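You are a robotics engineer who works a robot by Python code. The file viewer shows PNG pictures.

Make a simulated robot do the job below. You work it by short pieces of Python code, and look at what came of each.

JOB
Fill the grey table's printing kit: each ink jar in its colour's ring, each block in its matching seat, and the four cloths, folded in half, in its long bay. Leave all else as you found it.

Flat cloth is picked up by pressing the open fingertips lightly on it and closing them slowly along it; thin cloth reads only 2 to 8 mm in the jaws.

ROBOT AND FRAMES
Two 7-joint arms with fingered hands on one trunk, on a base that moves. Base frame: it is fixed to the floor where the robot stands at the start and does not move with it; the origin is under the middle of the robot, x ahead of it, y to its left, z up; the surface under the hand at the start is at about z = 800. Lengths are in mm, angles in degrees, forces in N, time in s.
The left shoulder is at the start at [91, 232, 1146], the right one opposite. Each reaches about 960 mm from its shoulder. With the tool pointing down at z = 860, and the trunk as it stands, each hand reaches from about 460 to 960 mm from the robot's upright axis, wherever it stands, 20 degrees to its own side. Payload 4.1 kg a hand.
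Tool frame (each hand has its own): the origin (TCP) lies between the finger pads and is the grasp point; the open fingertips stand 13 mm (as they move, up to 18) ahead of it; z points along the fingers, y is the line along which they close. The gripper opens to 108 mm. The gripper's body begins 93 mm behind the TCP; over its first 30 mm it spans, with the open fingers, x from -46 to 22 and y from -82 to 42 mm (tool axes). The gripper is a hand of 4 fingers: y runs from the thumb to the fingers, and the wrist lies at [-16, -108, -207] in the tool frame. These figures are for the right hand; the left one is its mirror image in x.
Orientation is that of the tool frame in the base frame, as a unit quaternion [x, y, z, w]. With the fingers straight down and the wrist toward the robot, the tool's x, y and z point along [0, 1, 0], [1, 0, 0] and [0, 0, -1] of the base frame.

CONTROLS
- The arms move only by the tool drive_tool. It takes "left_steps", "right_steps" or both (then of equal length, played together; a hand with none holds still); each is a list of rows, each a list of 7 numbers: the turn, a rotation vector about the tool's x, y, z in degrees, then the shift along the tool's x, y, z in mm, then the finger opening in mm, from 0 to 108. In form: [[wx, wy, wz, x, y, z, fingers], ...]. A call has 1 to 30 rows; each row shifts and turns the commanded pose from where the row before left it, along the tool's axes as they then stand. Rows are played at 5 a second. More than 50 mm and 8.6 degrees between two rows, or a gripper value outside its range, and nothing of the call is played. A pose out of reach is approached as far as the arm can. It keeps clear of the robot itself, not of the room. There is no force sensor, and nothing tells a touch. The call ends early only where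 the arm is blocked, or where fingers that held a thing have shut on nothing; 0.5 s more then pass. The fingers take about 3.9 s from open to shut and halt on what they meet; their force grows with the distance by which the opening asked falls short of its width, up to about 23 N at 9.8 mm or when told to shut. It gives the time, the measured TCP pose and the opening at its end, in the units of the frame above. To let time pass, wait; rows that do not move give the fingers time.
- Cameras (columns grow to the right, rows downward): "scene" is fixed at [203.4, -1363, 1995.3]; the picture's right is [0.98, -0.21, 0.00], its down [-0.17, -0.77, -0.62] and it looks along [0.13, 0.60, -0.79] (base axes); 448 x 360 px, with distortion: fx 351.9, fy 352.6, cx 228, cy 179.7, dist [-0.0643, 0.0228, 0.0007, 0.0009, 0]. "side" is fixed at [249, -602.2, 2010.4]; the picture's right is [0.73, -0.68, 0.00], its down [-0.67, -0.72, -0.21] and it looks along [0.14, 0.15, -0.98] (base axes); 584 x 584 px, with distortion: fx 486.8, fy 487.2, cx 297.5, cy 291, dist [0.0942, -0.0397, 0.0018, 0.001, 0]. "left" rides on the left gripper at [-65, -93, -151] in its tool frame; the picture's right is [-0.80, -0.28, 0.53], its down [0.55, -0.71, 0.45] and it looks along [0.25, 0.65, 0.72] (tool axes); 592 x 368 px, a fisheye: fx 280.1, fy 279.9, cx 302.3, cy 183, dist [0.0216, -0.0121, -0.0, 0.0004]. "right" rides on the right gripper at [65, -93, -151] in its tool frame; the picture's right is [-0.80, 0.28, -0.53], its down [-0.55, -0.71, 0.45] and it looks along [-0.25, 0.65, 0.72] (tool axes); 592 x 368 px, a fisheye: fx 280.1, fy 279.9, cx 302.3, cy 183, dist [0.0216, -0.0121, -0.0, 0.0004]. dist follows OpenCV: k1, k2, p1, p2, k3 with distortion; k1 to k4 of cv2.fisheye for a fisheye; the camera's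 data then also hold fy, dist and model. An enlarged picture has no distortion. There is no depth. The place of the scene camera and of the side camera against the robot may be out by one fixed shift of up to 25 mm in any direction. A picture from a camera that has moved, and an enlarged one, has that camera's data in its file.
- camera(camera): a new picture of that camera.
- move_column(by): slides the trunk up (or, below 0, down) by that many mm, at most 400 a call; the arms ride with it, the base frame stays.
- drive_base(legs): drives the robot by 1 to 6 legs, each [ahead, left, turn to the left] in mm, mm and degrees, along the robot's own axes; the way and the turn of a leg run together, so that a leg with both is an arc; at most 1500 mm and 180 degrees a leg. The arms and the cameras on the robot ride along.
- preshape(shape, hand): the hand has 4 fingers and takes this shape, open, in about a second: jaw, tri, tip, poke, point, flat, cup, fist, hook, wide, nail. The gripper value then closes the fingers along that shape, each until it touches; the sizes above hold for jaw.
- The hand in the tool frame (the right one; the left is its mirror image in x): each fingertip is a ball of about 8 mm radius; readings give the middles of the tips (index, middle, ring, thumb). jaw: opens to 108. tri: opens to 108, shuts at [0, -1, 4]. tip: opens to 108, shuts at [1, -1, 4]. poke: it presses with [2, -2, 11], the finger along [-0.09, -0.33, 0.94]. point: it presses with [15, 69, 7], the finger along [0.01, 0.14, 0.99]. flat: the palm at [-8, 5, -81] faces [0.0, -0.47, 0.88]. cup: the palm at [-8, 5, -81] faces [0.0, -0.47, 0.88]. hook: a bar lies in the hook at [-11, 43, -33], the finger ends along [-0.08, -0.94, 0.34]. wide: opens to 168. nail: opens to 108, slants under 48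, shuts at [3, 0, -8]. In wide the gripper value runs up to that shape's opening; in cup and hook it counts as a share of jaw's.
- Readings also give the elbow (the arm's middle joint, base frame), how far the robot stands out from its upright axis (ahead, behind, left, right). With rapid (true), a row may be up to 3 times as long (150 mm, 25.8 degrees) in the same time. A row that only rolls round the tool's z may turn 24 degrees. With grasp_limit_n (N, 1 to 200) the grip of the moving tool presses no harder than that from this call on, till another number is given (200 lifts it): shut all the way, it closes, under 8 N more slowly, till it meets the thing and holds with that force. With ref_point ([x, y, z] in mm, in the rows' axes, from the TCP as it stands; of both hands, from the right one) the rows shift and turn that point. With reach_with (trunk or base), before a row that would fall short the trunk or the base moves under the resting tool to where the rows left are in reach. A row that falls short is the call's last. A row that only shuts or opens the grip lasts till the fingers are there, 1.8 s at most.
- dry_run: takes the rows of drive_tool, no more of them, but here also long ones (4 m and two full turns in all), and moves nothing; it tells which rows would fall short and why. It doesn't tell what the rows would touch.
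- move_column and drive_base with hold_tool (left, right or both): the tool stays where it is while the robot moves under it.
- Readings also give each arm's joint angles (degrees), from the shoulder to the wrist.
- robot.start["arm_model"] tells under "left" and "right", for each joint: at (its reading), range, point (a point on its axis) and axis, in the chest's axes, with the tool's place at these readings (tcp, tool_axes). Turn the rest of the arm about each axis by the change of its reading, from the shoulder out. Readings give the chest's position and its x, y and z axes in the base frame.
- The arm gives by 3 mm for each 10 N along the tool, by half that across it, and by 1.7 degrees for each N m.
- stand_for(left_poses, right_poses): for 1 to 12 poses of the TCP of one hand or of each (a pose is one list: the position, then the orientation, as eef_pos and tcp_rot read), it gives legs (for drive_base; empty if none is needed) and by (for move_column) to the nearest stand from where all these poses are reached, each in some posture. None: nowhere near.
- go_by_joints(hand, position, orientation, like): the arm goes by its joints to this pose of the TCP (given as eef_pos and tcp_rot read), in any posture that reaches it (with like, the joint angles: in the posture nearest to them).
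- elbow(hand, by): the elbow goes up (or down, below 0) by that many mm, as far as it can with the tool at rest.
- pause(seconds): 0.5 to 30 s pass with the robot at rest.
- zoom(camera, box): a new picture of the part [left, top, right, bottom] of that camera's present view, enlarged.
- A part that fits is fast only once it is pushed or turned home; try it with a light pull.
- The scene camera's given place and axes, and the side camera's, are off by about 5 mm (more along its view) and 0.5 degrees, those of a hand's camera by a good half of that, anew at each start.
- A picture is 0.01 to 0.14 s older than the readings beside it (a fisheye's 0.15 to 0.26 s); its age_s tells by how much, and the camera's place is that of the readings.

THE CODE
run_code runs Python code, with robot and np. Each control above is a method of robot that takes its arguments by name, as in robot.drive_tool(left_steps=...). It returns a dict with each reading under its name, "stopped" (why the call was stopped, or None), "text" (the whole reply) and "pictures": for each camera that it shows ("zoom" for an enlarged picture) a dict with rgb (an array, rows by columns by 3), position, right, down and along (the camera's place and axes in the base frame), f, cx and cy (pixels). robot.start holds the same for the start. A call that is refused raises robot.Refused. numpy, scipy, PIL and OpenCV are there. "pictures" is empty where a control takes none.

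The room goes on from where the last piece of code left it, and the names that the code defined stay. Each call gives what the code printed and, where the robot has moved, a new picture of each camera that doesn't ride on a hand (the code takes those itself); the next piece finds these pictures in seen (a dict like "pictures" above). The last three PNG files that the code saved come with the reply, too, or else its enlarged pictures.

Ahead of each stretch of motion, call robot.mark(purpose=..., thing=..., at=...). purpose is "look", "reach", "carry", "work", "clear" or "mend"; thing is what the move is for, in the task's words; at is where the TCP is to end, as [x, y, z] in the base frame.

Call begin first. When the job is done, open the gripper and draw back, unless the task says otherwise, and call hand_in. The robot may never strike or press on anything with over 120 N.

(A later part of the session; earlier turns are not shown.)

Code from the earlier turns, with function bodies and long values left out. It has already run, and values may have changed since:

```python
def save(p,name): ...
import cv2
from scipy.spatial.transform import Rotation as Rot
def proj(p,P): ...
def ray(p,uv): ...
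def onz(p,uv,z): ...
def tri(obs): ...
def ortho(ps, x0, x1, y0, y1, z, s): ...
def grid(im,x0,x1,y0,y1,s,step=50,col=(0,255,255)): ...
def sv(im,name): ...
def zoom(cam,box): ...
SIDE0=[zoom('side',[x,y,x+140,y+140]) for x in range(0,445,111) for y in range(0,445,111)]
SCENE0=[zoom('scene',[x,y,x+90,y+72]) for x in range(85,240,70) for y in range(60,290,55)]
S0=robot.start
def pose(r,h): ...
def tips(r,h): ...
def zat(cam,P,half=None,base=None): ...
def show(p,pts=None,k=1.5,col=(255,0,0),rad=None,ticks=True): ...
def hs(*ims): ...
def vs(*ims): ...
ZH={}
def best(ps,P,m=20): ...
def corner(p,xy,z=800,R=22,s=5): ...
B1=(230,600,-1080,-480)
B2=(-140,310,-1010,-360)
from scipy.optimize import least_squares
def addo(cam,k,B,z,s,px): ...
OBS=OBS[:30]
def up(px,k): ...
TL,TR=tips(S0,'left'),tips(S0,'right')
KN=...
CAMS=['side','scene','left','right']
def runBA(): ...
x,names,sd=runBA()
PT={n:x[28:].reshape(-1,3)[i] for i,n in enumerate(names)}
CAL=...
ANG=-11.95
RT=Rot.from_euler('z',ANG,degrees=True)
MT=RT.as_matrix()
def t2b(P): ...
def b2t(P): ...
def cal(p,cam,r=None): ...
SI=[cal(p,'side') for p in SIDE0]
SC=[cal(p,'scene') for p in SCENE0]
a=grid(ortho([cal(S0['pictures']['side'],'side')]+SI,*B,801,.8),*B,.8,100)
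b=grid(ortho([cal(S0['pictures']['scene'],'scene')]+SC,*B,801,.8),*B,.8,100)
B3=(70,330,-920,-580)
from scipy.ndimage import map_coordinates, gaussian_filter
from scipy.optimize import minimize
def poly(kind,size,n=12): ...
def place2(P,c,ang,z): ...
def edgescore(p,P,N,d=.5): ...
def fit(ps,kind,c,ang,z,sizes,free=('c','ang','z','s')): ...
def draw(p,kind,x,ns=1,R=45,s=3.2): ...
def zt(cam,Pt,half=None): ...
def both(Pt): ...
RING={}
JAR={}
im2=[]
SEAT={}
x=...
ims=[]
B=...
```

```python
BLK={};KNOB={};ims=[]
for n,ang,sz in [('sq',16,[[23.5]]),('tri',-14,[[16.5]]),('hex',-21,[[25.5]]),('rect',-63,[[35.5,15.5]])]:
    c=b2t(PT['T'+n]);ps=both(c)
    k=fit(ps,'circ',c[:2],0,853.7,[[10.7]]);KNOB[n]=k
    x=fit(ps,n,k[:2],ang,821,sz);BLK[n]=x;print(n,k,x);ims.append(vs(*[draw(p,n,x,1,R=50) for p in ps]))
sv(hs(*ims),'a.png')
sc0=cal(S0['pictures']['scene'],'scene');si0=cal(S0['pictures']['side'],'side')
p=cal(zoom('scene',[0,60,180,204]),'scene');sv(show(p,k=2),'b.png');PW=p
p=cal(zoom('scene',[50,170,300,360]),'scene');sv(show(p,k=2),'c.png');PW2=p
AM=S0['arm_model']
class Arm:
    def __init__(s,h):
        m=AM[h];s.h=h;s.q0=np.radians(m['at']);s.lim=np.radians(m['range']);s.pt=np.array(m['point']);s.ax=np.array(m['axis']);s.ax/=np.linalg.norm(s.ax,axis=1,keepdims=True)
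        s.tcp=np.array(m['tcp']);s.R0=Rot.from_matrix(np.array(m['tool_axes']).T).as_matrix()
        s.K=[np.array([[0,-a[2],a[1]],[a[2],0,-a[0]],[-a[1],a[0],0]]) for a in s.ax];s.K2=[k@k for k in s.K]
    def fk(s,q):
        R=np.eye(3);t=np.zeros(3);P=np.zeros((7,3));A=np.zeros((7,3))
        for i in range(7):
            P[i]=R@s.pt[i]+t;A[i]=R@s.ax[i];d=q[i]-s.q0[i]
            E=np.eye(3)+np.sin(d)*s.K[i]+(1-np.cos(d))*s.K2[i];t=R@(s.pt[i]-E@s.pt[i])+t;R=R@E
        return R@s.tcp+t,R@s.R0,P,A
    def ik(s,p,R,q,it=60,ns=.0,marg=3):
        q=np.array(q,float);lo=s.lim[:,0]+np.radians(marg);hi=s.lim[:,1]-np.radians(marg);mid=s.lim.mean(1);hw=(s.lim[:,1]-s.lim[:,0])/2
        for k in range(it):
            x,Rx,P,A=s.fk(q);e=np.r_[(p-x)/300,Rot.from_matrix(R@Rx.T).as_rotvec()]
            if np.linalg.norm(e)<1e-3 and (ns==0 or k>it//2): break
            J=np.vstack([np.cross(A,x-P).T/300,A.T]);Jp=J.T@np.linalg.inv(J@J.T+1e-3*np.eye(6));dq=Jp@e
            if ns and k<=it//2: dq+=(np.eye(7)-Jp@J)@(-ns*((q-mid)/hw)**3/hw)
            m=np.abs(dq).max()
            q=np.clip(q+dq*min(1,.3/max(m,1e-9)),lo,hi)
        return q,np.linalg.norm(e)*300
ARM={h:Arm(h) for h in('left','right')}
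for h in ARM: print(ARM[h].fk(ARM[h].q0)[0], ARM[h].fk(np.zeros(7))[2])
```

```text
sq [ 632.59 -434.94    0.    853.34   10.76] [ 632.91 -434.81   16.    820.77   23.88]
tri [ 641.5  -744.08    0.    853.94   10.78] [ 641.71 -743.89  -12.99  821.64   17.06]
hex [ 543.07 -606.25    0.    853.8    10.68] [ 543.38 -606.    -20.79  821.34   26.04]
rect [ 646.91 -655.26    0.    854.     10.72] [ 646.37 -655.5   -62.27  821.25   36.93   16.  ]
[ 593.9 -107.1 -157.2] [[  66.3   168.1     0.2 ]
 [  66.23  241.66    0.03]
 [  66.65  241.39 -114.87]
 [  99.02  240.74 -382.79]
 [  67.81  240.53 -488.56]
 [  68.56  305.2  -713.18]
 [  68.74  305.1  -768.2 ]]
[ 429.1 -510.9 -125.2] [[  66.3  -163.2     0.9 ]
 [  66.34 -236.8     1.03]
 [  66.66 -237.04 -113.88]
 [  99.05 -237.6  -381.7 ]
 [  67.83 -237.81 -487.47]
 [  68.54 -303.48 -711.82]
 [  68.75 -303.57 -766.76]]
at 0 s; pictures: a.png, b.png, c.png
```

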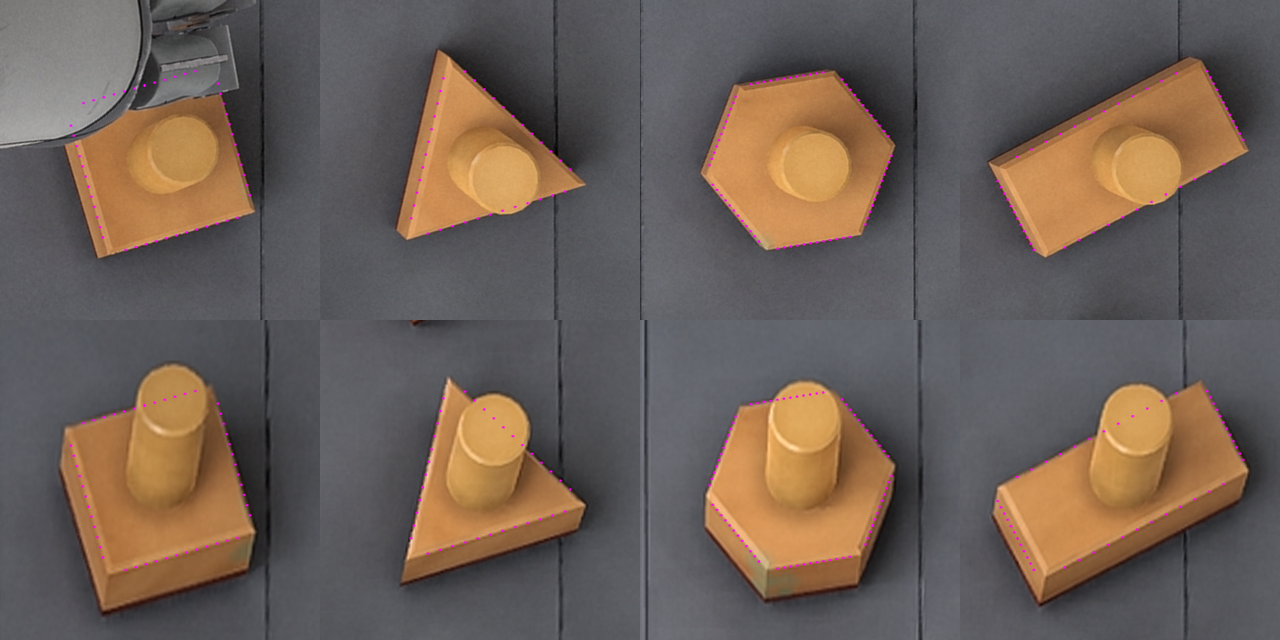

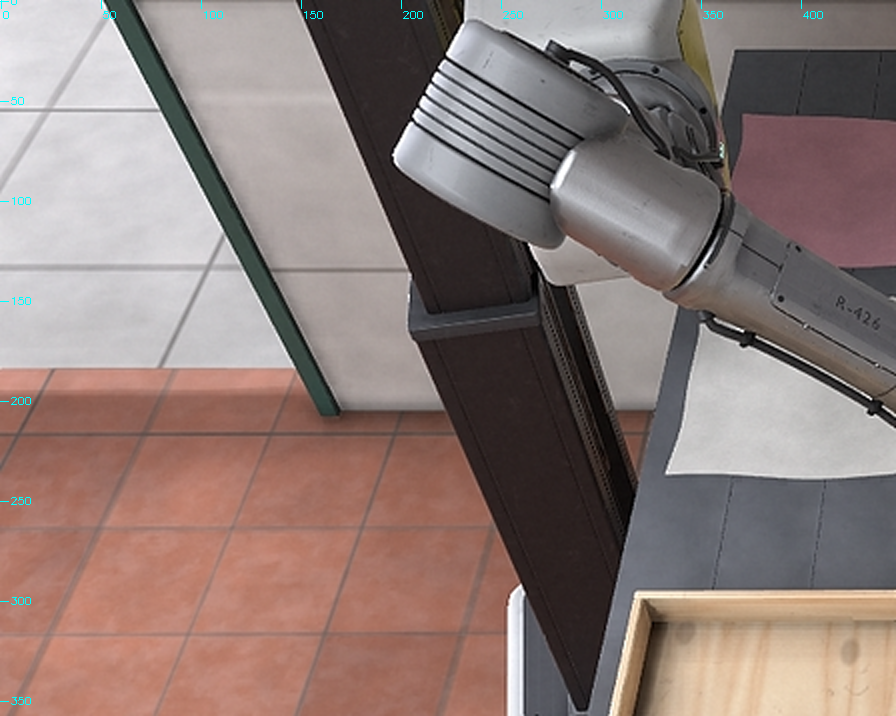

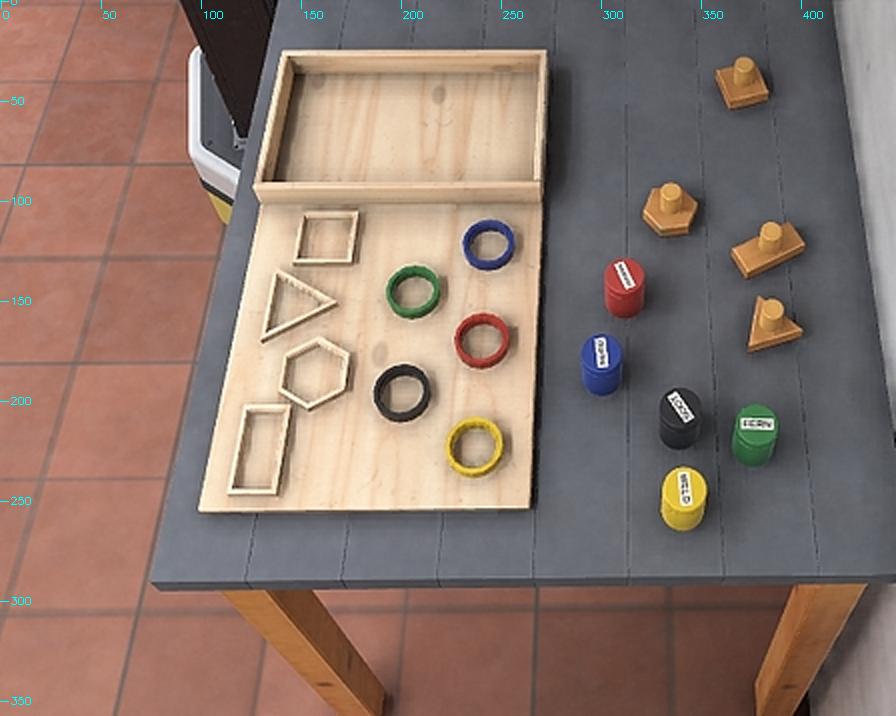

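```python
print('left wall',onz(PW,[(175,205),(320,205)],0),'far wall',onz(PW2,[(404,350)],0))
print('leg', [onz(PW2,[(110,296),(154,296)],z) for z in (700,650)], onz(PW2,[(191,345)],0))
print('base',onz(PW2,[(96,24),(94,75)],280))
RD=np.array([[0,1,0],[1,0,0],[0,0,-1.]]).T
def Rz(a): return Rot.from_euler('z',a,degrees=True).as_matrix()
def Rdown(yaw): return Rz(yaw)@RD       # table frame; yaw = direction of tool y
def chest(st):  # st=(u,v,heading,z)
    R=Rz(st[2]);return np.array([st[0],st[1],st[3]])+R@np.array([5.8,-.7,0]),R
def ikT(h,st,p,R,q,**k):
    c,Rc=chest(st);return ARM[h].ik(Rc.T@(np.array(p,float)-c),Rc.T@R,q,**k)
def jT(h,st,q):
    c,Rc=chest(st);x,R,P,A=ARM[h].fk(q);return c+P@Rc.T
def margin(h,q): L=ARM[h].lim;return np.degrees(np.minimum(q-L[:,0],L[:,1]-q))
np.set_printoptions(precision=1)
tg=[('J'+n,np.r_[JAR[n][:2],847],0) for n in JAR]+[('R'+n,np.r_[RING[n][:2],857],0) for n in RING]+[('B'+n,np.r_[BLK[n][:2],842],BLK[n][2]/2) for n in BLK]+[('S'+n,np.r_[SEAT[n][:2],852],-BLK[n][2]/2) for n in BLK]
for st in [(-220,-520,0,1122),(-280,-520,0,1122),(-220,-520,0,1222),(-220,-400,0,1122)]:
    print(st)
    for n,p,yaw in tg:
        q,e=ikT('right',st,p,Rdown(yaw),ARM['right'].q0,ns=.05,it=100)
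        print('  ',n,np.degrees(q),round(e,1),margin('right',q).min().round(),jT('right',st,q)[3])
```

```text
left wall [[-727.65  632.82   -0.  ]
 [-258.56  632.44    0.  ]] far wall [[ 758.92 -942.83    0.  ]]
leg [array([[  96.16, -968.35,  700.  ],
       [ 182.29, -969.02,  700.  ]]), array([[  80.68, -955.46,  650.  ],
       [ 170.17, -956.16,  650.  ]])] [[ 140.77 -924.48    0.  ]]
base [[-262.68   42.7   280.  ]
 [-223.65 -171.11  280.  ]]
(-220, -520, 0, 1122)
   Jblue [-63.  144.   36.4 104.3  34.9 -23.  114.2] 165.3 3.0 [   61.3 -1009.6  1307.3]
   Jgreen [-63.  144.   26.7  73.4  35.    3.3 120.6] 327.9 3.0 [   59.3 -1013.5  1304.1]
   Jred [-63.  144.   42.8 105.   39.7 -29.6 115.4] 243.2 3.0 [   62.2 -1007.2  1309.6]
   Jblack [-63.  144.   26.5  85.4  24.9  -4.2 127.9] 234.7 3.0 [   59.3 -1013.5  1304.1]
   Jyellow [-63.  144.   26.4  80.6  38.    1.2 110. ] 220.8 3.0 [   59.3 -1013.6  1304. ]
   Rblue [-63.  144.   47.3 129.5  33.5 -50.2 126.6] 176.3 3.0 [   62.7 -1005.5  1311.4]
   Rgreen [-63.  144.   39.5 140.1  23.8 -53.3 129.5] 86.3 3.0 [   61.8 -1008.4  1308.4]
   Rred [-63.  144.   36.8 126.4  27.  -39.2 120.9] 69.4 3.0 [   61.4 -1009.5  1307.4]
   Rblack [-57.7 141.9  20.2 136.   12.  -38.5 127. ] 0.0 5.0 [   40.6 -1020.6  1316.8]
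   Ryellow [-59.1 143.7  19.6 119.7  14.1 -23.5 124.8] 0.0 3.0 [   50.9 -1013.5  1315. ]
   Bsq [-63.  144.   53.5  95.4  44.5 -35.1 120.9] 581.1 3.0 [   63.  -1003.3  1314. ]
   Btri [-63.  144.   39.8  82.9  56.2 -18.6 107.7] 398.4 3.0 [   61.8 -1008.3  1308.5]
   Bhex [-63.  144.   50.  103.3  49.3 -42.5 124.7] 383.4 3.0 [   62.9 -1004.6  1312.5]
   Brect [-63.  144.   49.   88.7  66.5 -44.9 126.6] 476.3 3.0 [   62.8 -1004.9  1312.1]
   Ssq [-63.  144.   45.8 141.   30.4 -79.9 144.9] 312.3 3.0 [   62.5 -1006.1  1310.8]
   Stri [-62.  144.   23.  141.    4.5 -62.4 130.8] 201.6 3.0 [   57.1 -1013.8  1306.6]
   Shex [-49.2 144.    1.4 141.  -14.5 -39.7 140.7] 54.7 3.0 [   29.6 -1009.8  1342.5]
   Srect [-15.2 122.3 -34.1 137.7 -34.1  -8.4 120.8] 0.0 6.0 [ -107.3 -1092.7  1305.1]
(-280, -520, 0, 1122)
   Jblue [-63.  144.   37.   94.8  42.4 -17.5 108.9] 233.1 3.0 [    1.4 -1009.4  1307.5]
   Jgreen [-63.  144.   25.2  66.   47.1   7.6 113.3] 414.9 3.0 [   -1.  -1014.   1303.7]
   Jred [-63.  144.   42.6  96.   45.2 -24.2 111.1] 305.1 3.0 [    2.2 -1007.3  1309.5]
   Jblack [-63.  144.   26.7  75.2  26.7   2.  129.1] 316.5 3.0 [   -0.6 -1013.4  1304.1]
   Jyellow [-63.  144.   24.   71.8  50.3   7.1 103.9] 309.7 3.0 [   -1.3 -1014.5  1303.3]
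   Rblue [-63.  144.   47.8 120.2  37.5 -43.9 121.9] 212.2 3.0 [    2.7 -1005.3  1311.6]
   Rgreen [-63.  144.   41.9 130.5  29.1 -46.5 124.7] 113.0 3.0 [    2.1 -1007.5  1309.3]
   Rred [-63.  144.   38.9 116.5  33.  -33.1 116.5] 117.3 3.0 [    1.7 -1008.6  1308.2]
   Rblack [-63.  144.   29.2 126.4  21.4 -34.1 120.1] 6.5 3.0 [   -0.1 -1012.4  1304.9]
   Ryellow [-63.  144.   28.1 110.   26.4 -20.  114.8] 42.8 3.0 [   -0.3 -1012.9  1304.5]
   Bsq [-63.  144.   51.9  88.6  46.2 -30.4 119.4] 635.3 3.0 [    2.9 -1003.9  1313.3]
   Btri [-63.  144.   25.5  73.7  38.5  -5.1 136.4] 486.1 3.0 [   -0.9 -1013.9  1303.8]
   Bhex [-63.  144.   48.9  95.3  52.6 -37.5 121.3] 439.7 3.0 [    2.8 -1004.9  1312.1]
   Brect [-63.  144.   47.6  81.3  70.2 -40.8 123.5] 542.8 3.0 [    2.7 -1005.4  1311.6]
   Ssq [-63.  144.   47.  141.   32.1 -70.6 142.4] 230.5 3.0 [    2.6 -1005.6  1311.3]
   Stri [-63.  144.   30.5 141.   11.1 -54.6 129.4] 113.7 3.0 [    0.2 -1011.9  1305.3]
   Shex [-57.3 141.6  17.1 138.2   1.  -35.2 127. ] 0.0 5.0 [  -22.  -1022.5  1317. ]
   Srect [-41.8 124.7  -2.3 128.8 -26.8  -5.5 121. ] 0.0 15.0 [ -123.8 -1085.9  1298.3]
(-220, -520, 0, 1222)
   Jblue [-63.  144.   27.4  97.   -4.6 -19.7 156.9] 282.2 3.0 [   59.5 -1013.2  1404.3]
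   Jgreen [-63.  144.   39.1  73.1   2.6  -2.1 142.2] 435.6 3.0 [   61.7 -1008.6  1408.2]
   Jred [-63.  144.   32.9 101.    9.4 -26.7 148.3] 343.7 3.0 [   60.7 -1011.   1406.1]
   Jblack [-63.  144.   32.1  78.7 -20.9  -4.7 169. ] 348.6 3.0 [   60.5 -1011.3  1405.8]
   Jyellow [-63.  144.   37.9  77.8  -9.3  -1.9 147.6] 369.3 3.0 [   61.5 -1009.   1407.8]
   Rblue [-63.  144.   35.9 126.   12.  -49.7 148. ] 285.8 3.0 [   61.2 -1009.8  1407.1]
   Rgreen [-63.  144.   28.4 134.1   2.1 -54.3 150.9] 219.0 3.0 [   59.7 -1012.8  1404.6]
   Rred [-63.  144.   27.  119.6   1.2 -37.9 148.5] 200.3 3.0 [   59.4 -1013.3  1404.2]
   Rblack [-63.  144.   17.6 126.2 -11.1 -41.2 152.6] 131.6 3.0 [   56.9 -1017.1  1401.7]
   Ryellow [-63.  144.   17.9 109.  -17.8 -24.7 160.1] 140.1 3.0 [   57.  -1017.   1401.8]
   Bsq [-63.  144.   44.8  96.1  22.4 -34.6 145.6] 647.2 3.0 [   62.4 -1006.4  1410.4]
   Btri [-63.  144.   31.   78.9  11.  -12.8 156.3] 481.5 3.0 [   60.3 -1011.7  1405.4]
   Bhex [-63.  144.   40.4 103.2  29.2 -39.4 147.8] 464.6 3.0 [   61.9 -1008.1  1408.7]
   Brect [-63.  144.   40.2  90.7  50.8 -38.4 147.5] 544.3 3.0 [   61.9 -1008.2  1408.7]
   Ssq [-63.  144.   29.2 141.    8.9 -86.2 161.2] 412.3 3.0 [   59.9 -1012.4  1404.9]
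   Stri [-63.  144.   16.  141.  -15.4 -70.3 150.3] 271.7 3.0 [   56.4 -1017.7  1401.4]
   Shex [-63.  144.   11.2 136.2 -26.1 -50.5 151.8] 137.5 3.0 [   54.9 -1019.7  1400.4]
   Srect [ -3.3  97.6 -51.8 138.7   1.8 -23.8  67. ] 0.0 5.0 [ -134.9 -1140.5  1249.2]
(-220, -400, 0, 1122)
   Jblue [-63.  144.   23.8  91.8  13.1  -4.5 130.9] 116.8 3.0 [  58.6 -894.6 1303.3]
   Jgreen [-63.  144.   18.6  64.2  55.1  16.2 101. ] 336.0 3.0 [  57.2 -896.7 1302. ]
   Jred [-63.  144.   33.9  98.2  36.4 -16.6 111.6] 172.3 3.0 [  60.9 -890.6 1306.4]
   Jblack [-63.  144.   24.   78.5  53.2   4.6  94.5] 218.7 3.0 [  58.7 -894.5 1303.3]
   Jyellow [-63.  144.   15.8  69.4  57.2  17.   92.9] 245.4 3.0 [  56.4 -897.8 1301.3]
   Rblue [-63.  144.   35.6 126.1  26.3 -38.  120.5] 59.4 3.0 [  61.2 -889.9 1307. ]
   Rgreen [-56.3 141.2  17.7 135.3  10.5 -36.8 127.6] 0.0 6.0 [  35.  -903.1 1319.5]
   Rred [-58.1 143.6  17.3 118.6  11.2 -21.5 127.2] 0.0 3.0 [  48.2 -893.9 1317.6]
   Rblack [-44.6 134.6  -2.5 124.3  -7.6 -18.9 135.4] 0.0 12.0 [ -18.4 -930.  1328.8]
   Ryellow [-57.5 135.8  10.7 104.3  -9.8  -4.9 139. ] 0.0 8.0 [   8.7 -930.4 1304. ]
   Bsq [-63.  144.   48.   90.6  44.8 -24.6 113.7] 489.1 3.0 [  62.7 -885.3 1311.7]
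   Btri [-63.  144.   23.7  70.   28.5   3.  136.3] 369.2 3.0 [  58.6 -894.6 1303.3]
   Bhex [-63.  144.   42.8  98.4  48.2 -31.7 117.5] 297.1 3.0 [  62.2 -887.2 1309.7]
   Brect [-63.  144.   42.5  82.6  69.2 -34.9 116.9] 412.1 3.0 [  62.2 -887.3 1309.5]
   Ssq [-63.  141.6  25.1 141.   12.8 -65.8 135.6] 169.2 3.0 [  47.5 -905.3 1301. ]
   Stri [-41.1 144.  -16.4 141.  -29.5 -39.5 152.3] 63.1 3.0 [   5.8 -889.7 1362.4]
   Shex [-24.  125.7 -26.7 136.2 -19.  -19.7 125.7] 0.0 8.0 [ -87.8 -962.  1317.5]
   Srect [  55.   122.1 -105.5  125.6  -21.7   11.9   94.5] 0.0 18.0 [-192.  -985.6 1275.5]
at 0 s; pictures: none, as the robot has not moved
```

```python
def ik2(s,p,R,q,it=80,ns=.0,marg=2):
    q=np.array(q,float);lo=s.lim[:,0]+np.radians(marg);hi=s.lim[:,1]-np.radians(marg);mid=s.lim.mean(1);hw=(s.lim[:,1]-s.lim[:,0])/2
    for k in range(it):
        x,Rx,P,A=s.fk(q);E=R@Rx.T
        w=np.array([E[2,1]-E[1,2],E[0,2]-E[2,0],E[1,0]-E[0,1]])/2;sn=np.linalg.norm(w);w=w*np.arctan2(sn,(np.trace(E)-1)/2)/max(sn,1e-9)
        e=np.r_[(p-x)/300,w];en=np.linalg.norm(e)
        act=ns>0 and k<it-12
        if en<1e-3 and not act: break
        J=np.vstack([np.cross(A,x-P).T/300,A.T]);free=np.ones(7)
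        for j in range(3):
            Jf=J*free;Jp=Jf.T@np.linalg.inv(Jf@Jf.T+(1e-5+.02*en**2)*np.eye(6));dq=Jp@e
            if act: dq+=free*((np.eye(7)-Jp@Jf)@(free*(-ns*((q-mid)/hw)**3/hw)))
            bad=((q<=lo+1e-6)&(dq<0))|((q>=hi-1e-6)&(dq>0))
            if not bad.any():break
            free[bad]=0
        m=np.abs(dq).max();q=np.clip(q+dq*min(1,.25/max(m,1e-9)),lo,hi)
    return q,en*300
Arm.ik=ik2
QN={'right':np.radians([60,50,-60,90,0,20,60]),'left':np.radians([60,50,-60,90,0,20,-60])}
for st in [(-220,-520,0,1122),(-280,-520,0,1122),(-220,-520,0,1222),(-220,-400,0,1122)]:
    print(st)
    for n,p,yaw in tg:
        q,e=ikT('right',st,p,Rdown(yaw),QN['right'],ns=.3,it=80)
        print('  ',n,np.degrees(q).round(),round(e,1),margin('right',q).min().round(),jT('right',st,q)[3].round())
```

```text
(-220, -520, 0, 1122)
   Jblue [ 59.  65. -69. 111.  44. -63.  70.] 0.0 33.0 [  116. -1046.  1083.]
   Jgreen [ 67.  52. -69.  71.  61. -51.  42.] 0.0 64.0 [ 180. -977. 1081.]
   Jred [ 64.  54. -72. 106.  43. -68.  75.] 0.0 38.0 [ 168. -990. 1072.]
   Jblack [ 62.  61. -69.  92.  53. -55.  56.] 0.0 52.0 [  137. -1027.  1086.]
   Jyellow [ 61.  66. -69.  88.  60. -49.  46.] 0.0 56.0 [  116. -1048.  1097.]
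   Rblue [ 65.  56. -78. 133.  35. -84.  95.] 0.0 11.0 [  161. -1000.  1077.]
   Rgreen [ 112.   59. -145.  142.   17.  -55.  135.] 12.3 2.0 [ 155. -956. 1308.]
   Rred [ 54.  71. -69. 135.  36. -74.  84.] 0.0 9.0 [   76. -1076.  1088.]
   Rblack [ 106.   83. -145.  142.   13.  -49.  115.] 0.2 2.0 [   45. -1069.  1275.]
   Ryellow [ 43.  85. -62. 131.  40. -58.  73.] 0.0 13.0 [   -4. -1118.  1123.]
   Bsq [ 84.   4. -78.  35.  59. -53.  51.] 0.0 27.0 [ 237. -646. 1077.]
   Btri [ 70.  38. -69.  66.  51. -59.  57.] 0.0 56.0 [ 222. -893. 1062.]
   Bhex [ 72.  36. -76.  89.  42. -76.  85.] 0.0 39.0 [ 229. -876. 1065.]
   Brect [ 75.  22. -70.  52.  42. -75.  82.] 0.0 40.0 [ 247. -781. 1055.]
   Ssq [   1.  -21.  -33.  142.  -44. -113.    6.] 9.7 2.0 [-114. -605.  772.]
   Stri [  93.   75. -145.  142.  -12.  -46.  130.] 100.9 2.0 [   95. -1054.  1226.]
   Shex [  94.   91. -145.  142.   -9.  -37.  113.] 54.3 2.0 [   -2. -1102.  1239.]
   Srect [-10. 121. -40. 141. -21. -10. 106.] 0.0 3.0 [ -117. -1099.  1296.]
(-280, -520, 0, 1122)
   Jblue [ 63.  59. -70.  98.  48. -60.  63.] 0.0 46.0 [   89. -1014.  1080.]
   Jgreen [ 72.  39. -65.  44.  68. -50.  23.] 0.0 42.0 [ 166. -891. 1075.]
   Jred [ 67.  49. -72.  92.  46. -64.  67.] 0.0 51.0 [ 132. -956. 1071.]
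   Jblack [ 66.  53. -70.  76.  58. -52.  46.] 0.0 63.0 [ 116. -982. 1081.]
   Jyellow [ 66.  57. -69.  70.  66. -48.  35.] 0.0 67.0 [  102. -1001.  1089.]
   Rblue [ 66.  54. -77. 122.  39. -79.  89.] 0.0 22.0 [ 114. -985. 1079.]
   Rgreen [ 59.  65. -74. 137.  34. -81.  91.] 0.0 7.0 [   55. -1045.  1078.]
   Rred [ 58.  67. -70. 124.  40. -70.  79.] 0.0 20.0 [   44. -1056.  1088.]
   Rblack [ 47.  80. -64. 136.  37. -67.  79.] 0.0 8.0 [  -35. -1105.  1105.]
   Ryellow [ 51.  79. -65. 120.  45. -57.  68.] 0.0 24.0 [  -22. -1100.  1112.]
   Bsq [  89.    5. -104.   33.   87.  -42.   50.] 57.5 28.0 [ 181. -646. 1100.]
   Btri [ 78.  23. -73.  29.  65. -50.  37.] 0.0 27.0 [ 191. -779. 1077.]
   Bhex [ 73.  29. -73.  72.  44. -70.  76.] 0.0 45.0 [ 180. -832. 1059.]
   Brect [  85.    6. -110.   12.   91.  -56.   66.] 30.2 10.0 [ 181. -663. 1073.]
   Ssq [  43.   41.  -62.  142.   23. -113.   92.] 35.9 2.0 [  63. -953.  922.]
   Stri [ 104.   68. -145.  142.    5.  -49.  128.] 57.5 2.0 [   69. -1010.  1268.]
   Shex [ 103.   84. -145.  142.    5.  -42.  110.] 14.2 2.0 [  -20. -1076.  1264.]
   Srect [ 102.  107. -145.  142.   23.  -21.   59.] 2.3 2.0 [ -160. -1121.  1243.]
(-220, -520, 0, 1222)
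   Jblue [ 46.  57. -65. 103.  33. -59.  68.] 0.0 41.0 [  104. -1029.  1099.]
   Jgreen [ 59.  45. -67.  63.  54. -44.  40.] 0.0 61.0 [ 179. -952. 1117.]
   Jred [ 52.  47. -67.  98.  31. -65.  71.] 0.0 46.0 [ 150. -971. 1083.]
   Jblack [ 52.  54. -66.  85.  43. -50.  55.] 0.0 59.0 [  133. -1008.  1114.]
   Jyellow [ 52.  59. -67.  80.  51. -43.  46.] 0.0 64.0 [  117. -1031.  1131.]
   Rblue [ 44.  47. -69. 124.  20. -84.  84.] 0.0 20.0 [ 118. -985. 1049.]
   Rgreen [ 32.  55. -65. 137.  13. -86.  83.] 0.0 7.0 [   44. -1038.  1038.]
   Rred [ 37.  62. -64. 126.  22. -72.  79.] 0.0 18.0 [   54. -1061.  1088.]
   Rblack [ 25.  74. -60. 136.  17. -67.  81.] 0.0 8.0 [  -25. -1108.  1118.]
   Ryellow [ 31.  75. -60. 123.  27. -55.  73.] 0.0 21.0 [   -6. -1108.  1141.]
   Bsq [  83.   -3. -113.   25.   89.  -36.   53.] 26.6 20.0 [ 219. -616. 1143.]
   Btri [ 62.  31. -66.  55.  43. -52.  54.] 0.0 53.0 [ 213. -862. 1097.]
   Bhex [ 59.  29. -70.  80.  30. -72.  81.] 0.0 43.0 [ 205. -854. 1072.]
   Brect [ 69.  14. -71.  37.  38. -64.  81.] 0.0 35.0 [ 233. -740. 1104.]
   Ssq [  -5.    4.  -43.  138.  -28. -104.   35.] 0.0 6.0 [-158. -762.  839.]
   Stri [  79.   60. -145.  142.  -17.  -70.  136.] 37.9 2.0 [  155. -1013.  1238.]
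   Shex [  75.   80. -137.  142.  -16.  -55.  118.] 0.0 2.0 [   54. -1090.  1270.]
   Srect [ 13. 100. -71. 137.  -9. -21.  79.] 0.0 7.0 [ -116. -1138.  1267.]
(-220, -400, 0, 1122)
   Jblue [ 54.  75. -66. 106.  52. -51.  57.] 0.0 38.0 [  62. -967. 1106.]
   Jgreen [ 65.  55. -65.  59.  73. -48.  20.] 0.0 57.0 [ 166. -875. 1083.]
   Jred [ 59.  66. -69. 105.  47. -58.  64.] 0.0 39.0 [ 112. -930. 1087.]
   Jblack [ 61.  68. -69.  84.  65. -46.  40.] 0.0 60.0 [ 106. -937. 1104.]
   Jyellow [  82.   69. -119.   53.  -36.   26.  156.] 0.0 16.0 [ 129. -916. 1178.]
   Rblue [ 53.  73. -68. 134.  36. -72.  83.] 0.0 10.0 [  68. -961. 1090.]
   Rgreen [ 103.   86. -140.  142.   15.  -49.  110.] 0.0 2.0 [  29. -962. 1263.]
   Rred [ 43.  86. -61. 130.  41. -57.  72.] 0.0 14.0 [  -11. -1000.  1127.]
   Rblack [ 23. 101. -52. 136.  36. -44.  75.] 0.0 8.0 [  -96. -1013.  1188.]
   Ryellow [ 37.  96. -59. 121.  50. -40.  59.] 0.0 23.0 [  -61. -1011.  1168.]
   Bsq [ 76.  23. -73.  59.  52. -57.  53.] 0.0 46.0 [ 249. -664. 1063.]
   Btri [ 68.  47. -67.  63.  58. -53.  45.] 0.0 61.0 [ 199. -825. 1069.]
   Bhex [ 66.  49. -72.  94.  43. -70.  78.] 0.0 45.0 [ 188. -840. 1066.]
   Brect [ 70.  34. -67.  59.  43. -72.  76.] 0.0 43.0 [ 230. -746. 1053.]
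   Ssq [  96.   76. -145.  142.    2.  -52.  132.] 94.0 2.0 [  89. -934. 1240.]
   Stri [  87.  105. -145.  142.  -20.  -31.  113.] 60.6 2.0 [  -95. -1004.  1230.]
   Shex [ -4. 117. -42. 142.   4. -25.  97.] 0.0 2.0 [-123. -989. 1277.]
   Srect [ 42. 122. -95. 129.  -3.   8.  77.] 0.0 15.0 [-183. -981. 1289.]
at 0 s; pictures: none, as the robot has not moved
```

```python
def score(h,st,p,R,q0=None):
    q,e=ikT(h,st,p,R,QN[h] if q0 is None else q0,ns=.4,it=50)
    m=margin(h,q);m[3]=min(np.degrees(ARM[h].lim[3,1]-q[3]),np.degrees(q[3])-30)
    return (m.min() if e<1 else -e),q
ext=[('Jgreen',np.r_[JAR['green'][:2],847]),('Jyel',np.r_[JAR['yellow'][:2],847]),('Bsq',np.r_[BLK['sq'][:2],842]),('Brect',np.r_[BLK['rect'][:2],842]),('Ssq',np.r_[SEAT['sq'][:2],900]),('Stri',np.r_[SEAT['tri'][:2],900]),('Srect',np.r_[SEAT['rect'][:2],900]),('Rgreen',np.r_[RING['green'][:2],930])]
import time;t0=time.time()
for st in [(-200,-300,0,1222),(-260,-300,0,1222),(-260,-400,0,1222),(-260,-400,0,1122),(-260,-500,0,1222),(-200,-400,0,1300),(-260,-300,-12,1222)]:
    print(st)
    for yaw in(-30,0,30,60,90):
        print('  ',yaw,[(n,int(score('right',st,p,Rdown(yaw))[0])) for n,p in ext])
print(time.time()-t0)
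```

```text
(-200, -300, 0, 1222)
   -30 [('Jgreen', 12), ('Jyel', 29), ('Bsq', 25), ('Brect', 25), ('Ssq', -66), ('Stri', -12), ('Srect', 15), ('Rgreen', 2)]
   0 [('Jgreen', -11), ('Jyel', 0), ('Bsq', 34), ('Brect', 27), ('Ssq', -27), ('Stri', 2), ('Srect', 5), ('Rgreen', 6)]
   30 [('Jgreen', -58), ('Jyel', -38), ('Bsq', 4), ('Brect', -11), ('Ssq', 2), ('Stri', 14), ('Srect', 24), ('Rgreen', 10)]
   60 [('Jgreen', -99), ('Jyel', -83), ('Bsq', -3), ('Brect', -50), ('Ssq', 19), ('Stri', 20), ('Srect', 33), ('Rgreen', 38)]
   90 [('Jgreen', -138), ('Jyel', -123), ('Bsq', -55), ('Brect', -92), ('Ssq', 28), ('Stri', 32), ('Srect', 40), ('Rgreen', 49)]
(-260, -300, 0, 1222)
   -30 [('Jgreen', -51), ('Jyel', -3), ('Bsq', -13), ('Brect', -26), ('Ssq', 2), ('Stri', -67), ('Srect', 17), ('Rgreen', 10)]
   0 [('Jgreen', -64), ('Jyel', -37), ('Bsq', 2), ('Brect', -27), ('Ssq', 2), ('Stri', 4), ('Srect', 15), ('Rgreen', 13)]
   30 [('Jgreen', -97), ('Jyel', -79), ('Bsq', -21), ('Brect', -54), ('Ssq', 4), ('Stri', 11), ('Srect', 33), ('Rgreen', 18)]
   60 [('Jgreen', -134), ('Jyel', -117), ('Bsq', -58), ('Brect', -95), ('Ssq', 28), ('Stri', 31), ('Srect', 41), ('Rgreen', 48)]
   90 [('Jgreen', -174), ('Jyel', -156), ('Bsq', -100), ('Brect', -135), ('Ssq', 37), ('Stri', 41), ('Srect', 45), ('Rgreen', 51)]
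(-260, -400, 0, 1222)
   -30 [('Jgreen', -15), ('Jyel', 25), ('Bsq', -42), ('Brect', -18), ('Ssq', 2), ('Stri', -3), ('Srect', 3), ('Rgreen', 6)]
   0 [('Jgreen', -25), ('Jyel', 1), ('Bsq', -29), ('Brect', -6), ('Ssq', -28), ('Stri', -20), ('Srect', 13), ('Rgreen', 7)]
   30 [('Jgreen', -60), ('Jyel', -29), ('Bsq', -30), ('Brect', -36), ('Ssq', 2), ('Stri', 2), ('Srect', 18), ('Rgreen', 12)]
   60 [('Jgreen', -101), ('Jyel', -78), ('Bsq', -63), ('Brect', -74), ('Ssq', 5), ('Stri', 23), ('Srect', 36), ('Rgreen', 39)]
   90 [('Jgreen', -142), ('Jyel', -118), ('Bsq', -104), ('Brect', -119), ('Ssq', 30), ('Stri', 31), ('Srect', 47), ('Rgreen', 50)]
(-260, -400, 0, 1122)
   -30 [('Jgreen', 10), ('Jyel', 35), ('Bsq', -23), ('Brect', 6), ('Ssq', -84), ('Stri', -99), ('Srect', 2), ('Rgreen', 2)]
   0 [('Jgreen', -7), ('Jyel', 8), ('Bsq', 4), ('Brect', 13), ('Ssq', -76), ('Stri', -76), ('Srect', 6), ('Rgreen', 2)]
   30 [('Jgreen', -47), ('Jyel', -9), ('Bsq', -14), ('Brect', -22), ('Ssq', -42), ('Stri', -48), ('Srect', 20), ('Rgreen', 7)]
   60 [('Jgreen', -92), ('Jyel', -69), ('Bsq', -48), ('Brect', -63), ('Ssq', 16), ('Stri', 18), ('Srect', 30), ('Rgreen', 37)]
   90 [('Jgreen', -133), ('Jyel', -108), ('Bsq', -90), ('Brect', -108), ('Ssq', 26), ('Stri', 26), ('Srect', 39), ('Rgreen', 48)]
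(-260, -500, 0, 1222)
   -30 [('Jgreen', 8), ('Jyel', 36), ('Bsq', -70), ('Brect', -25), ('Ssq', -30), ('Stri', 2), ('Srect', -37), ('Rgreen', 6)]
   0 [('Jgreen', 11), ('Jyel', 36), ('Bsq', -62), ('Brect', -17), ('Ssq', 2), ('Stri', -49), ('Srect', -2), ('Rgreen', 5)]
   30 [('Jgreen', -30), ('Jyel', -2), ('Bsq', -69), ('Brect', -35), ('Ssq', -1), ('Stri', -10), ('Srect', 5), ('Rgreen', 8)]
   60 [('Jgreen', -76), ('Jyel', -41), ('Bsq', -76), ('Brect', -70), ('Ssq', 2), ('Stri', 2), ('Srect', 26), ('Rgreen', 9)]
   90 [('Jgreen', -117), ('Jyel', -85), ('Bsq', -117), ('Brect', -111), ('Ssq', 27), ('Stri', 25), ('Srect', 35), ('Rgreen', 45)]
(-200, -400, 0, 1300)
   -30 [('Jgreen', 15), ('Jyel', 34), ('Bsq', -12), ('Brect', 11), ('Ssq', 4), ('Stri', -5), ('Srect', 7), ('Rgreen', 6)]
   0 [('Jgreen', -1), ('Jyel', 20), ('Bsq', 9), ('Brect', 18), ('Ssq', -11), ('Stri', 2), ('Srect', 18), ('Rgreen', 6)]
   30 [('Jgreen', -33), ('Jyel', -9), ('Bsq', 8), ('Brect', -5), ('Ssq', 2), ('Stri', 5), ('Srect', 26), ('Rgreen', 11)]
   60 [('Jgreen', -79), ('Jyel', -58), ('Bsq', -118), ('Brect', -48), ('Ssq', 8), ('Stri', 18), ('Srect', 32), ('Rgreen', 33)]
   90 [('Jgreen', -117), ('Jyel', -96), ('Bsq', -72), ('Brect', -89), ('Ssq', 27), ('Stri', 29), ('Srect', 44), ('Rgreen', 44)]
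(-260, -300, -12, 1222)
   -30 [('Jgreen', -95), ('Jyel', -58), ('Bsq', -71), ('Brect', -79), ('Ssq', 2), ('Stri', 2), ('Srect', 16), ('Rgreen', 18)]
   0 [('Jgreen', -87), ('Jyel', -61), ('Bsq', -67), ('Brect', -81), ('Ssq', 3), ('Stri', 5), ('Srect', 22), ('Rgreen', 19)]
   30 [('Jgreen', -122), ('Jyel', -100), ('Bsq', -64), ('Brect', -91), ('Ssq', 8), ('Stri', 12), ('Srect', 47), ('Rgreen', 7)]
   60 [('Jgreen', -159), ('Jyel', -141), ('Bsq', -98), ('Brect', -126), ('Ssq', 35), ('Stri', 38), ('Srect', 53), ('Rgreen', 56)]
   90 [('Jgreen', -201), ('Jyel', -177), ('Bsq', -137), ('Brect', -165), ('Ssq', 45), ('Stri', 48), ('Srect', 39), ('Rgreen', 43)]
10.443707466125488
at 0 s; pictures: none, as the robot has not moved
```

```python
def segd(a,b,c,d):
    t=np.linspace(0,1,9)[:,None];P=a+(b-a)*t;v=d-c;s=np.clip((P-c)@v/max(v@v,1e-9),0,1)[:,None];return np.linalg.norm(P-c-v*s,axis=1).min()
def caps(h,st,q):
    c,Rc=chest(st);x,R,P,A=ARM[h].fk(q);P=c+P@Rc.T;x=c+Rc@x;R=Rc@R;sg=1 if h=='right' else -1
    T=lambda *v: x+R@np.array([sg*v[0],v[1],v[2]])
    return [(P[2],P[3],68),(P[3],P[4],62),(P[4],P[5],50),(P[5],P[6],55),(P[6],T(-12,-10,-100),45),(T(65,-93,-151),T(30,-100,-190),24),(T(-10,0,-70),T(-10,0,-10),30)]
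def clear(st,ql,qr):
    L,Rr=caps('left',st,ql),caps('right',st,qr)
    aa=min(segd(a[0],a[1],b[0],b[1])-a[2]-b[2] for a in L for b in Rr)
    c,Rc=chest(st);to=1e3;wall=1e3
    for a in L[1:]+Rr[1:]:
        P=a[0]+(a[1]-a[0])*np.linspace(0,1,7)[:,None];Q=(P-c)@Rc
        to=min(to,(np.linalg.norm(np.maximum(0,np.maximum(Q-[160,140,150],[-120,-140,-230]-Q)),axis=1)-a[2]).min())
        wall=min(wall,(632-P[:,1]-a[2]).min(),(759-P[:,0]-a[2]).min())
    return int(aa),int(to),int(wall)
CL={'white':(208,-108),'yellow':(495,-110),'pink':(208,188),'blue':(495,190),'bayR':(249,-545),'bayL':(249,-460)}
def pair(st,c,far,z=815,d=92,yl=-90,yr=90):
    sl=1 if far=='left' else -1
    a,ql=score('left',st,np.array([c[0]+sl*d,c[1],z]),Rdown(yl));b,qr=score('right',st,np.array([c[0]-sl*d,c[1],z]),Rdown(yr))
    return (int(a),int(b))+clear(st,ql,qr)
for st in [(-200,-400,0,1222),(-200,-300,0,1222),(-130,-300,0,1222),(-130,-300,0,1122),(-130,-150,0,1222),(-130,0,0,1222),(-200,0,0,1122)]:
    print(st)
    for far in('left','right'):
        print('  ',far,[(n,pair(st,c,far)) for n,c in CL.items()])
```

```text
(-200, -400, 0, 1222)
   left [('white', (33, 23, 88, 83, 387)), ('yellow', (-35, -1, 62, 195, 133)), ('pink', (20, -135, 129, 145, 280)), ('blue', (-135, -184, 89, 150, 212)), ('bayR', (43, 11, 88, 137, 346)), ('bayL', (40, 13, 88, 105, 346))]
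   right [('white', (2, 18, 88, 197, 363)), ('yellow', (42, -116, 37, 196, 200)), ('pink', (48, -159, 173, 147, 280)), ('blue', (-14, -268, 129, 155, 272)), ('bayR', (22, 47, 88, 104, 346)), ('bayL', (13, 32, 88, 104, 346))]
(-200, -300, 0, 1222)
   left [('white', (25, 25, 88, 65, 326)), ('yellow', (-21, 26, 69, 242, 126)), ('pink', (42, -86, 55, 140, 240)), ('blue', (-89, -112, 75, 156, 181)), ('bayR', (29, 26, 88, 200, 346)), ('bayL', (41, 12, 88, 146, 346))]
   right [('white', (2, 22, 88, 145, 298)), ('yellow', (46, -77, 46, 224, 173)), ('pink', (43, -72, 104, 146, 222)), ('blue', (15, -207, 82, 172, 258)), ('bayR', (30, 56, 88, 105, 346)), ('bayL', (24, 49, 88, 104, 346))]
(-130, -300, 0, 1222)
   left [('white', (13, 19, 88, 4, 302)), ('yellow', (13, 19, 88, 245, 100)), ('pink', (55, -80, 62, 127, 227)), ('blue', (-49, -104, 86, 153, 135)), ('bayR', (31, 17, 88, 146, 346)), ('bayL', (39, 6, 88, 104, 346))]
   right [('white', (2, 37, 88, 90, 304)), ('yellow', (31, -28, 81, 197, 119)), ('pink', (34, -62, 118, 147, 229)), ('blue', (34, -171, 94, 152, 208)), ('bayR', (27, 43, 88, 38, 346)), ('bayL', (17, 40, 88, 37, 346))]
(-130, -300, 0, 1122)
   left [('white', (5, 10, 88, -8, 292)), ('yellow', (23, 20, 88, 237, 100)), ('pink', (48, -51, 58, 125, 224)), ('blue', (-30, -78, 58, 136, 118)), ('bayR', (35, 7, 88, 130, 346)), ('bayL', (31, 3, 88, 91, 346))]
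   right [('white', (-14, 30, 45, 83, 353)), ('yellow', (24, -1, 87, 219, 101)), ('pink', (24, -34, 111, 144, 253)), ('blue', (42, -184, 38, 156, 202)), ('bayR', (21, 36, 88, 33, 346)), ('bayL', (8, 33, 88, 32, 346))]
(-130, -150, 0, 1222)
   left [('white', (15, 3, 88, 4, 245)), ('yellow', (32, 22, 88, 263, 100)), ('pink', (22, 13, 88, 74, 116)), ('blue', (-4, 11, 88, 191, 100)), ('bayR', (6, 28, 88, 157, 346)), ('bayL', (21, 21, 88, 191, 346))]
   right [('white', (2, 23, 88, 4, 318)), ('yellow', (32, 1, 88, 245, 100)), ('pink', (17, 18, 88, 195, 100)), ('blue', (44, -94, 65, 194, 159)), ('bayR', (6, 55, 88, 112, 346)), ('bayL', (18, 47, 88, 74, 346))]
(-130, 0, 0, 1222)
   left [('white', (27, 2, 88, 43, 230)), ('yellow', (11, 40, 88, 219, 100)), ('pink', (12, 19, 88, 4, 4)), ('blue', (13, 19, 88, 245, 100)), ('bayR', (-128, 44, 152, 148, 345)), ('bayL', (-66, 36, 127, 143, 326))]
   right [('white', (8, 18, 88, 4, 246)), ('yellow', (43, 11, 88, 244, 100)), ('pink', (2, 36, 88, 88, 7)), ('blue', (31, -28, 81, 197, 40)), ('bayR', (-136, 35, 77, 139, 346)), ('bayL', (-59, 50, 62, 129, 346))]
(-200, 0, 0, 1122)
   left [('white', (29, -3, 86, 83, 233)), ('yellow', (-35, 49, 64, 227, 132)), ('pink', (17, 15, 88, 61, 15)), ('blue', (-1, 29, 87, 249, 101)), ('bayR', (-110, 40, 123, 146, 368)), ('bayL', (-53, 37, 111, 147, 346))]
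   right [('white', (4, 37, 88, 61, 246)), ('yellow', (49, -12, 88, 266, 100)), ('pink', (-24, 21, 88, 131, 18)), ('blue', (39, -61, 55, 230, 58)), ('bayR', (-109, 28, 63, 145, 346)), ('bayL', (3, 43, 88, 152, 346))]
at 0 s; pictures: none, as the robot has not moved
```

```python
LAST=dict(S0)
def upd(r,quiet=False):
    global LAST
    LAST={**LAST,**{k:v for k,v in r.items() if k!='pictures'}}
    if r.get('stopped'): print('STOPPED:',r['stopped'],'\n',r['text'][:600])
    if not quiet: status()
    return r
def poseT(h,r=None):
    r=r or LAST;p,R=pose(r,h);return b2t(p),MT.T@R.as_matrix()
def yawof(R): return np.degrees(np.arctan2(R[1,1],R[0,1]))
def stand(r=None):
    r=r or LAST;b=r['robot x, y, heading'];p=b2t([b[0],b[1],0]);return (p[0],p[1],b[2]-ANG,r['chest position'][2])
def status():
    print('t',LAST['t'],'stand',np.array(stand()))
    for h in('left','right'):
        p,R=poseT(h);print(' ',h,p,'yaw %.1f'%yawof(R),'z',np.round(R[:,2]*57.3,1)[:2],'open',LAST[h+'_opening'],'q',np.round(LAST[h+'_joint angles']),'elb',b2t(LAST[h+'_elbow']).round())
def drive_to(u,v,hd=0,**k):
    s=stand();d=Rz(s[2]).T@np.array([u-s[0],v-s[1],0]);turn=hd-s[2]
    # a leg with a turn is an arc: give the way along the robot's mean heading
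    if abs(turn)>1e-3:
        a=np.radians(turn);d=Rz(-turn/2)@d*(a/2)/np.sin(a/2)
    print('leg',d[:2],turn)
    return upd(robot.drive_base(legs=[[float(d[0]),float(d[1]),float(turn)]],**k))
def mark(purpose,thing,pT): robot.mark(purpose=purpose,thing=thing,at=[float(a) for a in t2b(pT)])
ST=(-200,-400,0,1222)
tg=[('J'+n,np.r_[JAR[n][:2],847],y) for n,y in dict(blue=10,red=0,black=-10,yellow=-20,green=-30).items()]+[('R'+n,np.r_[RING[n][:2],900],y) for n,y in dict(blue=20,red=20,black=30,yellow=10,green=30).items()]
tg+=[('Bsq',np.r_[BLK['sq'][:2],842],-5),('Ssq',np.r_[SEAT['sq'][:2],880],69),('Bhex',np.r_[BLK['hex'][:2],842],-15),('Shex',np.r_[SEAT['hex'][:2],880],66),('Btri',np.r_[BLK['tri'][:2],842],-35),('Stri',np.r_[SEAT['tri'][:2],880],98),('Brect',np.r_[BLK['rect'][:2],842],-15),('Srect',np.r_[SEAT['rect'][:2],880],47)]
for st in [ST,(-200,-370,0,1222)]:
    print([(n,int(score('right',st,p,Rdown(y))[0])) for n,p,y in tg])
mark('reach','blue ink jar',[470,-793,847])
r=drive_to(-200,-390,0)
r=upd(robot.move_column(by=100))
print(r['text'])
```

```text
[('Jblue', 43), ('Jred', 42), ('Jblack', 53), ('Jyellow', 45), ('Jgreen', 29), ('Rblue', 12), ('Rred', 18), ('Rblack', 14), ('Ryellow', 25), ('Rgreen', 6), ('Bsq', 24), ('Ssq', 5), ('Bhex', 43), ('Shex', 28), ('Btri', 25), ('Stri', 25), ('Brect', 30), ('Srect', 17)]
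[('Jblue', 45), ('Jred', 43), ('Jblack', 50), ('Jyellow', 41), ('Jgreen', 25), ('Rblue', 13), ('Rred', 20), ('Rblack', 34), ('Ryellow', 28), ('Rgreen', 8), ('Bsq', 27), ('Ssq', 18), ('Bhex', 45), ('Shex', 31), ('Btri', 24), ('Stri', 28), ('Brect', 30), ('Srect', 23)]
leg [-237.7 -365.9] -11.85
t 2.8 stand [-201.2 -384.3    0.1 1121.8]
  left [ 403.5 -492.2  959.1] yaw 0.3 z [-0.2 -0. ] open 107.7 q [  99.   26.  -77.   89. -116.   83.  -94.] elb [ 269. -147. 1218.]
  right [ 239.8 -897.3  991.6] yaw 0.2 z [-0.2  0.1] open 108.0 q [ 17. 137. -54. 120. -29.  13. 148.] elb [-152. -903. 1385.]
t 4.5 stand [-201.1 -384.3    0.1 1221.7]
  left [ 402.7 -494.3 1058.5] yaw 0.3 z [-0.2  0.1] open 107.7 q [  99.   26.  -77.   89. -116.   84.  -94.] elb [ 269. -147. 1317.]
  right [ 239.4 -899.4 1090.3] yaw 0.2 z [-0.1  0.2] open 108.0 q [ 17. 137. -54. 120. -28.  13. 148.] elb [-152. -903. 1485.]
t: 4.5
left_eef_pos: [291.6, -567.0, 1058.5]
left_tcp_rot: [0.775, 0.631, 0.0, -0.002]
left_opening: 107.7
left_shape: jaw
left_fingertips: [[-9.6, 60.8, 3.9], [9.7, 61.7, 3.9], [28.4, 61.8, 0.1], [6.8, -60.9, 1.5]]
left_joint angles: [98.9, 25.5, -77.0, 88.8, -116.0, 83.5, -94.1]
left_elbow: [233.0, -200.0, 1316.9]
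right_eef_pos: [48.0, -929.5, 1090.3]
right_tcp_rot: [0.776, 0.631, 0.001, -0.002]
right_opening: 108.0
right_shape: jaw
right_fingertips: [[8.3, 61.1, 3.8], [-9.5, 61.9, 4.3], [-27.6, 62.1, -0.2], [-6.2, -60.7, 1.7]]
right_joint angles: [17.0, 137.2, -54.0, 120.1, -28.2, 12.8, 147.5]
right_elbow: [-336.0, -852.0, 1485.0]
trunk travel left (down, up): [-729.0, 211.0]
robot x, y, heading: [-276.3, -334.3, -11.8]
stands out: [680.0, 290.0, 320.0, 640.0]
chest position: [-270.7, -339.6, 1221.7]
chest axes: [[0.9791, -0.2033, -0.0036], [0.2033, 0.9791, 0.0024], [0.0031, -0.0031, 1.0]]
at 5 s; pictures: scene, side
```

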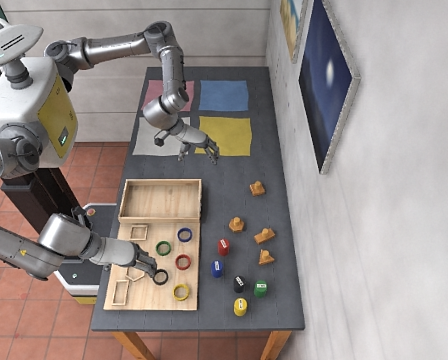

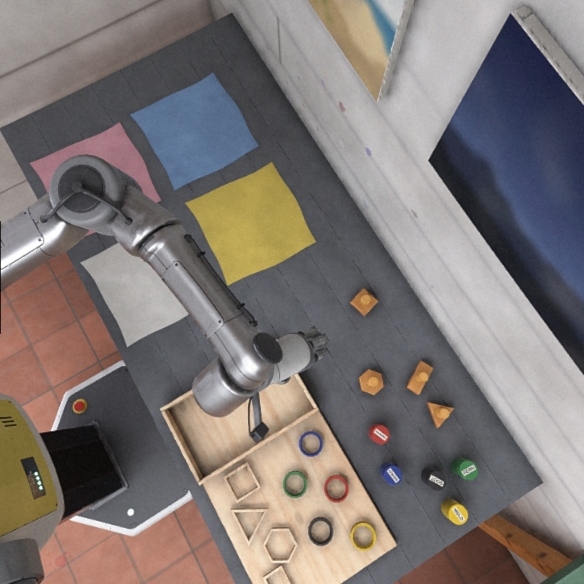

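```python
r=upd(robot.preshape(shape='tri',hand='right'));print(r['right_fingertips'])
def cam(c): 
    p=robot.camera(camera=c)['pictures'][c];return p
def zoomT(c,Pt,half=50,base=None):
    b=base or cam(c);q=cal(b,c);uv=proj(q,np.array(Pt,float));H,W=b['rgb'].shape[:2]
    if not(0<uv[0]<W and 0<uv[1]<H): return None
    hh=half if c!='scene' else half*H/W
    u=np.clip(uv[0],half,W-half);v=np.clip(uv[1],hh,H-hh)
    return cal(zoom(c,[round(u-half),round(v-hh),round(u+half),round(v+hh)]),c)
def model_pts():
    L=[]
    for n,x in RING.items(): L+= [place2(poly('circ',[s])[0][::2],x[:2],0,x[3]) for s in x[4:]]
    for n,x in JAR.items(): L.append(place2(poly('circ',[19.7])[0][::2],x[:2],0,x[3]))
    for n,x in SEAT.items(): L+= [place2(poly(n,s,6)[0],x[:2],x[2],x[3]) for s in x[4:].reshape(2,-1)]
    for n,x in BLK.items(): L+= [place2(poly(n,x[4:],6)[0],x[:2],x[2],x[3]),place2(poly('circ',[10.7])[0][::4],KNOB[n][:2],0,KNOB[n][3])]
    return np.vstack(L)
def over(p,P,k=2,col=(255,0,255)):
    im=cv2.resize(np.asarray(p['rgb']).astype(np.uint8),None,fx=k,fy=k,interpolation=cv2.INTER_CUBIC)
    for uv in (proj(p,P)+.5)*k-.5:
        if abs(uv).max()<5000: cv2.circle(im,(int(uv[0]*16),int(uv[1]*16)),12,col,-1,cv2.LINE_AA,4)
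    return im
pr=cam('right');pl=cam('left')
sv(over(cal(pr,'right'),model_pts(),2.5),'a.png');sv(over(cal(pl,'left'),model_pts(),2.5),'b.png')
```

```text
t 5.4 stand [-201.1 -384.3    0.1 1221.7]
  left [ 402.2 -494.  1059.3] yaw 0.3 z [-0.2  0.1] open 107.7 q [  99.   26.  -77.   89. -116.   84.  -94.] elb [ 269. -147. 1317.]
  right [ 238.8 -899.  1091.1] yaw 0.2 z [-0.1  0.2] open 105.3 q [ 17. 137. -54. 120. -28.  13. 148.] elb [-153. -903. 1485.]
[[9.4, 61.3, 4.4], [-9.5, 61.9, 4.3], [-27.3, -7.8, -56.5], [-6.2, -60.7, 1.7]]
at 5 s; pictures: scene, side, a.png, b.png
```

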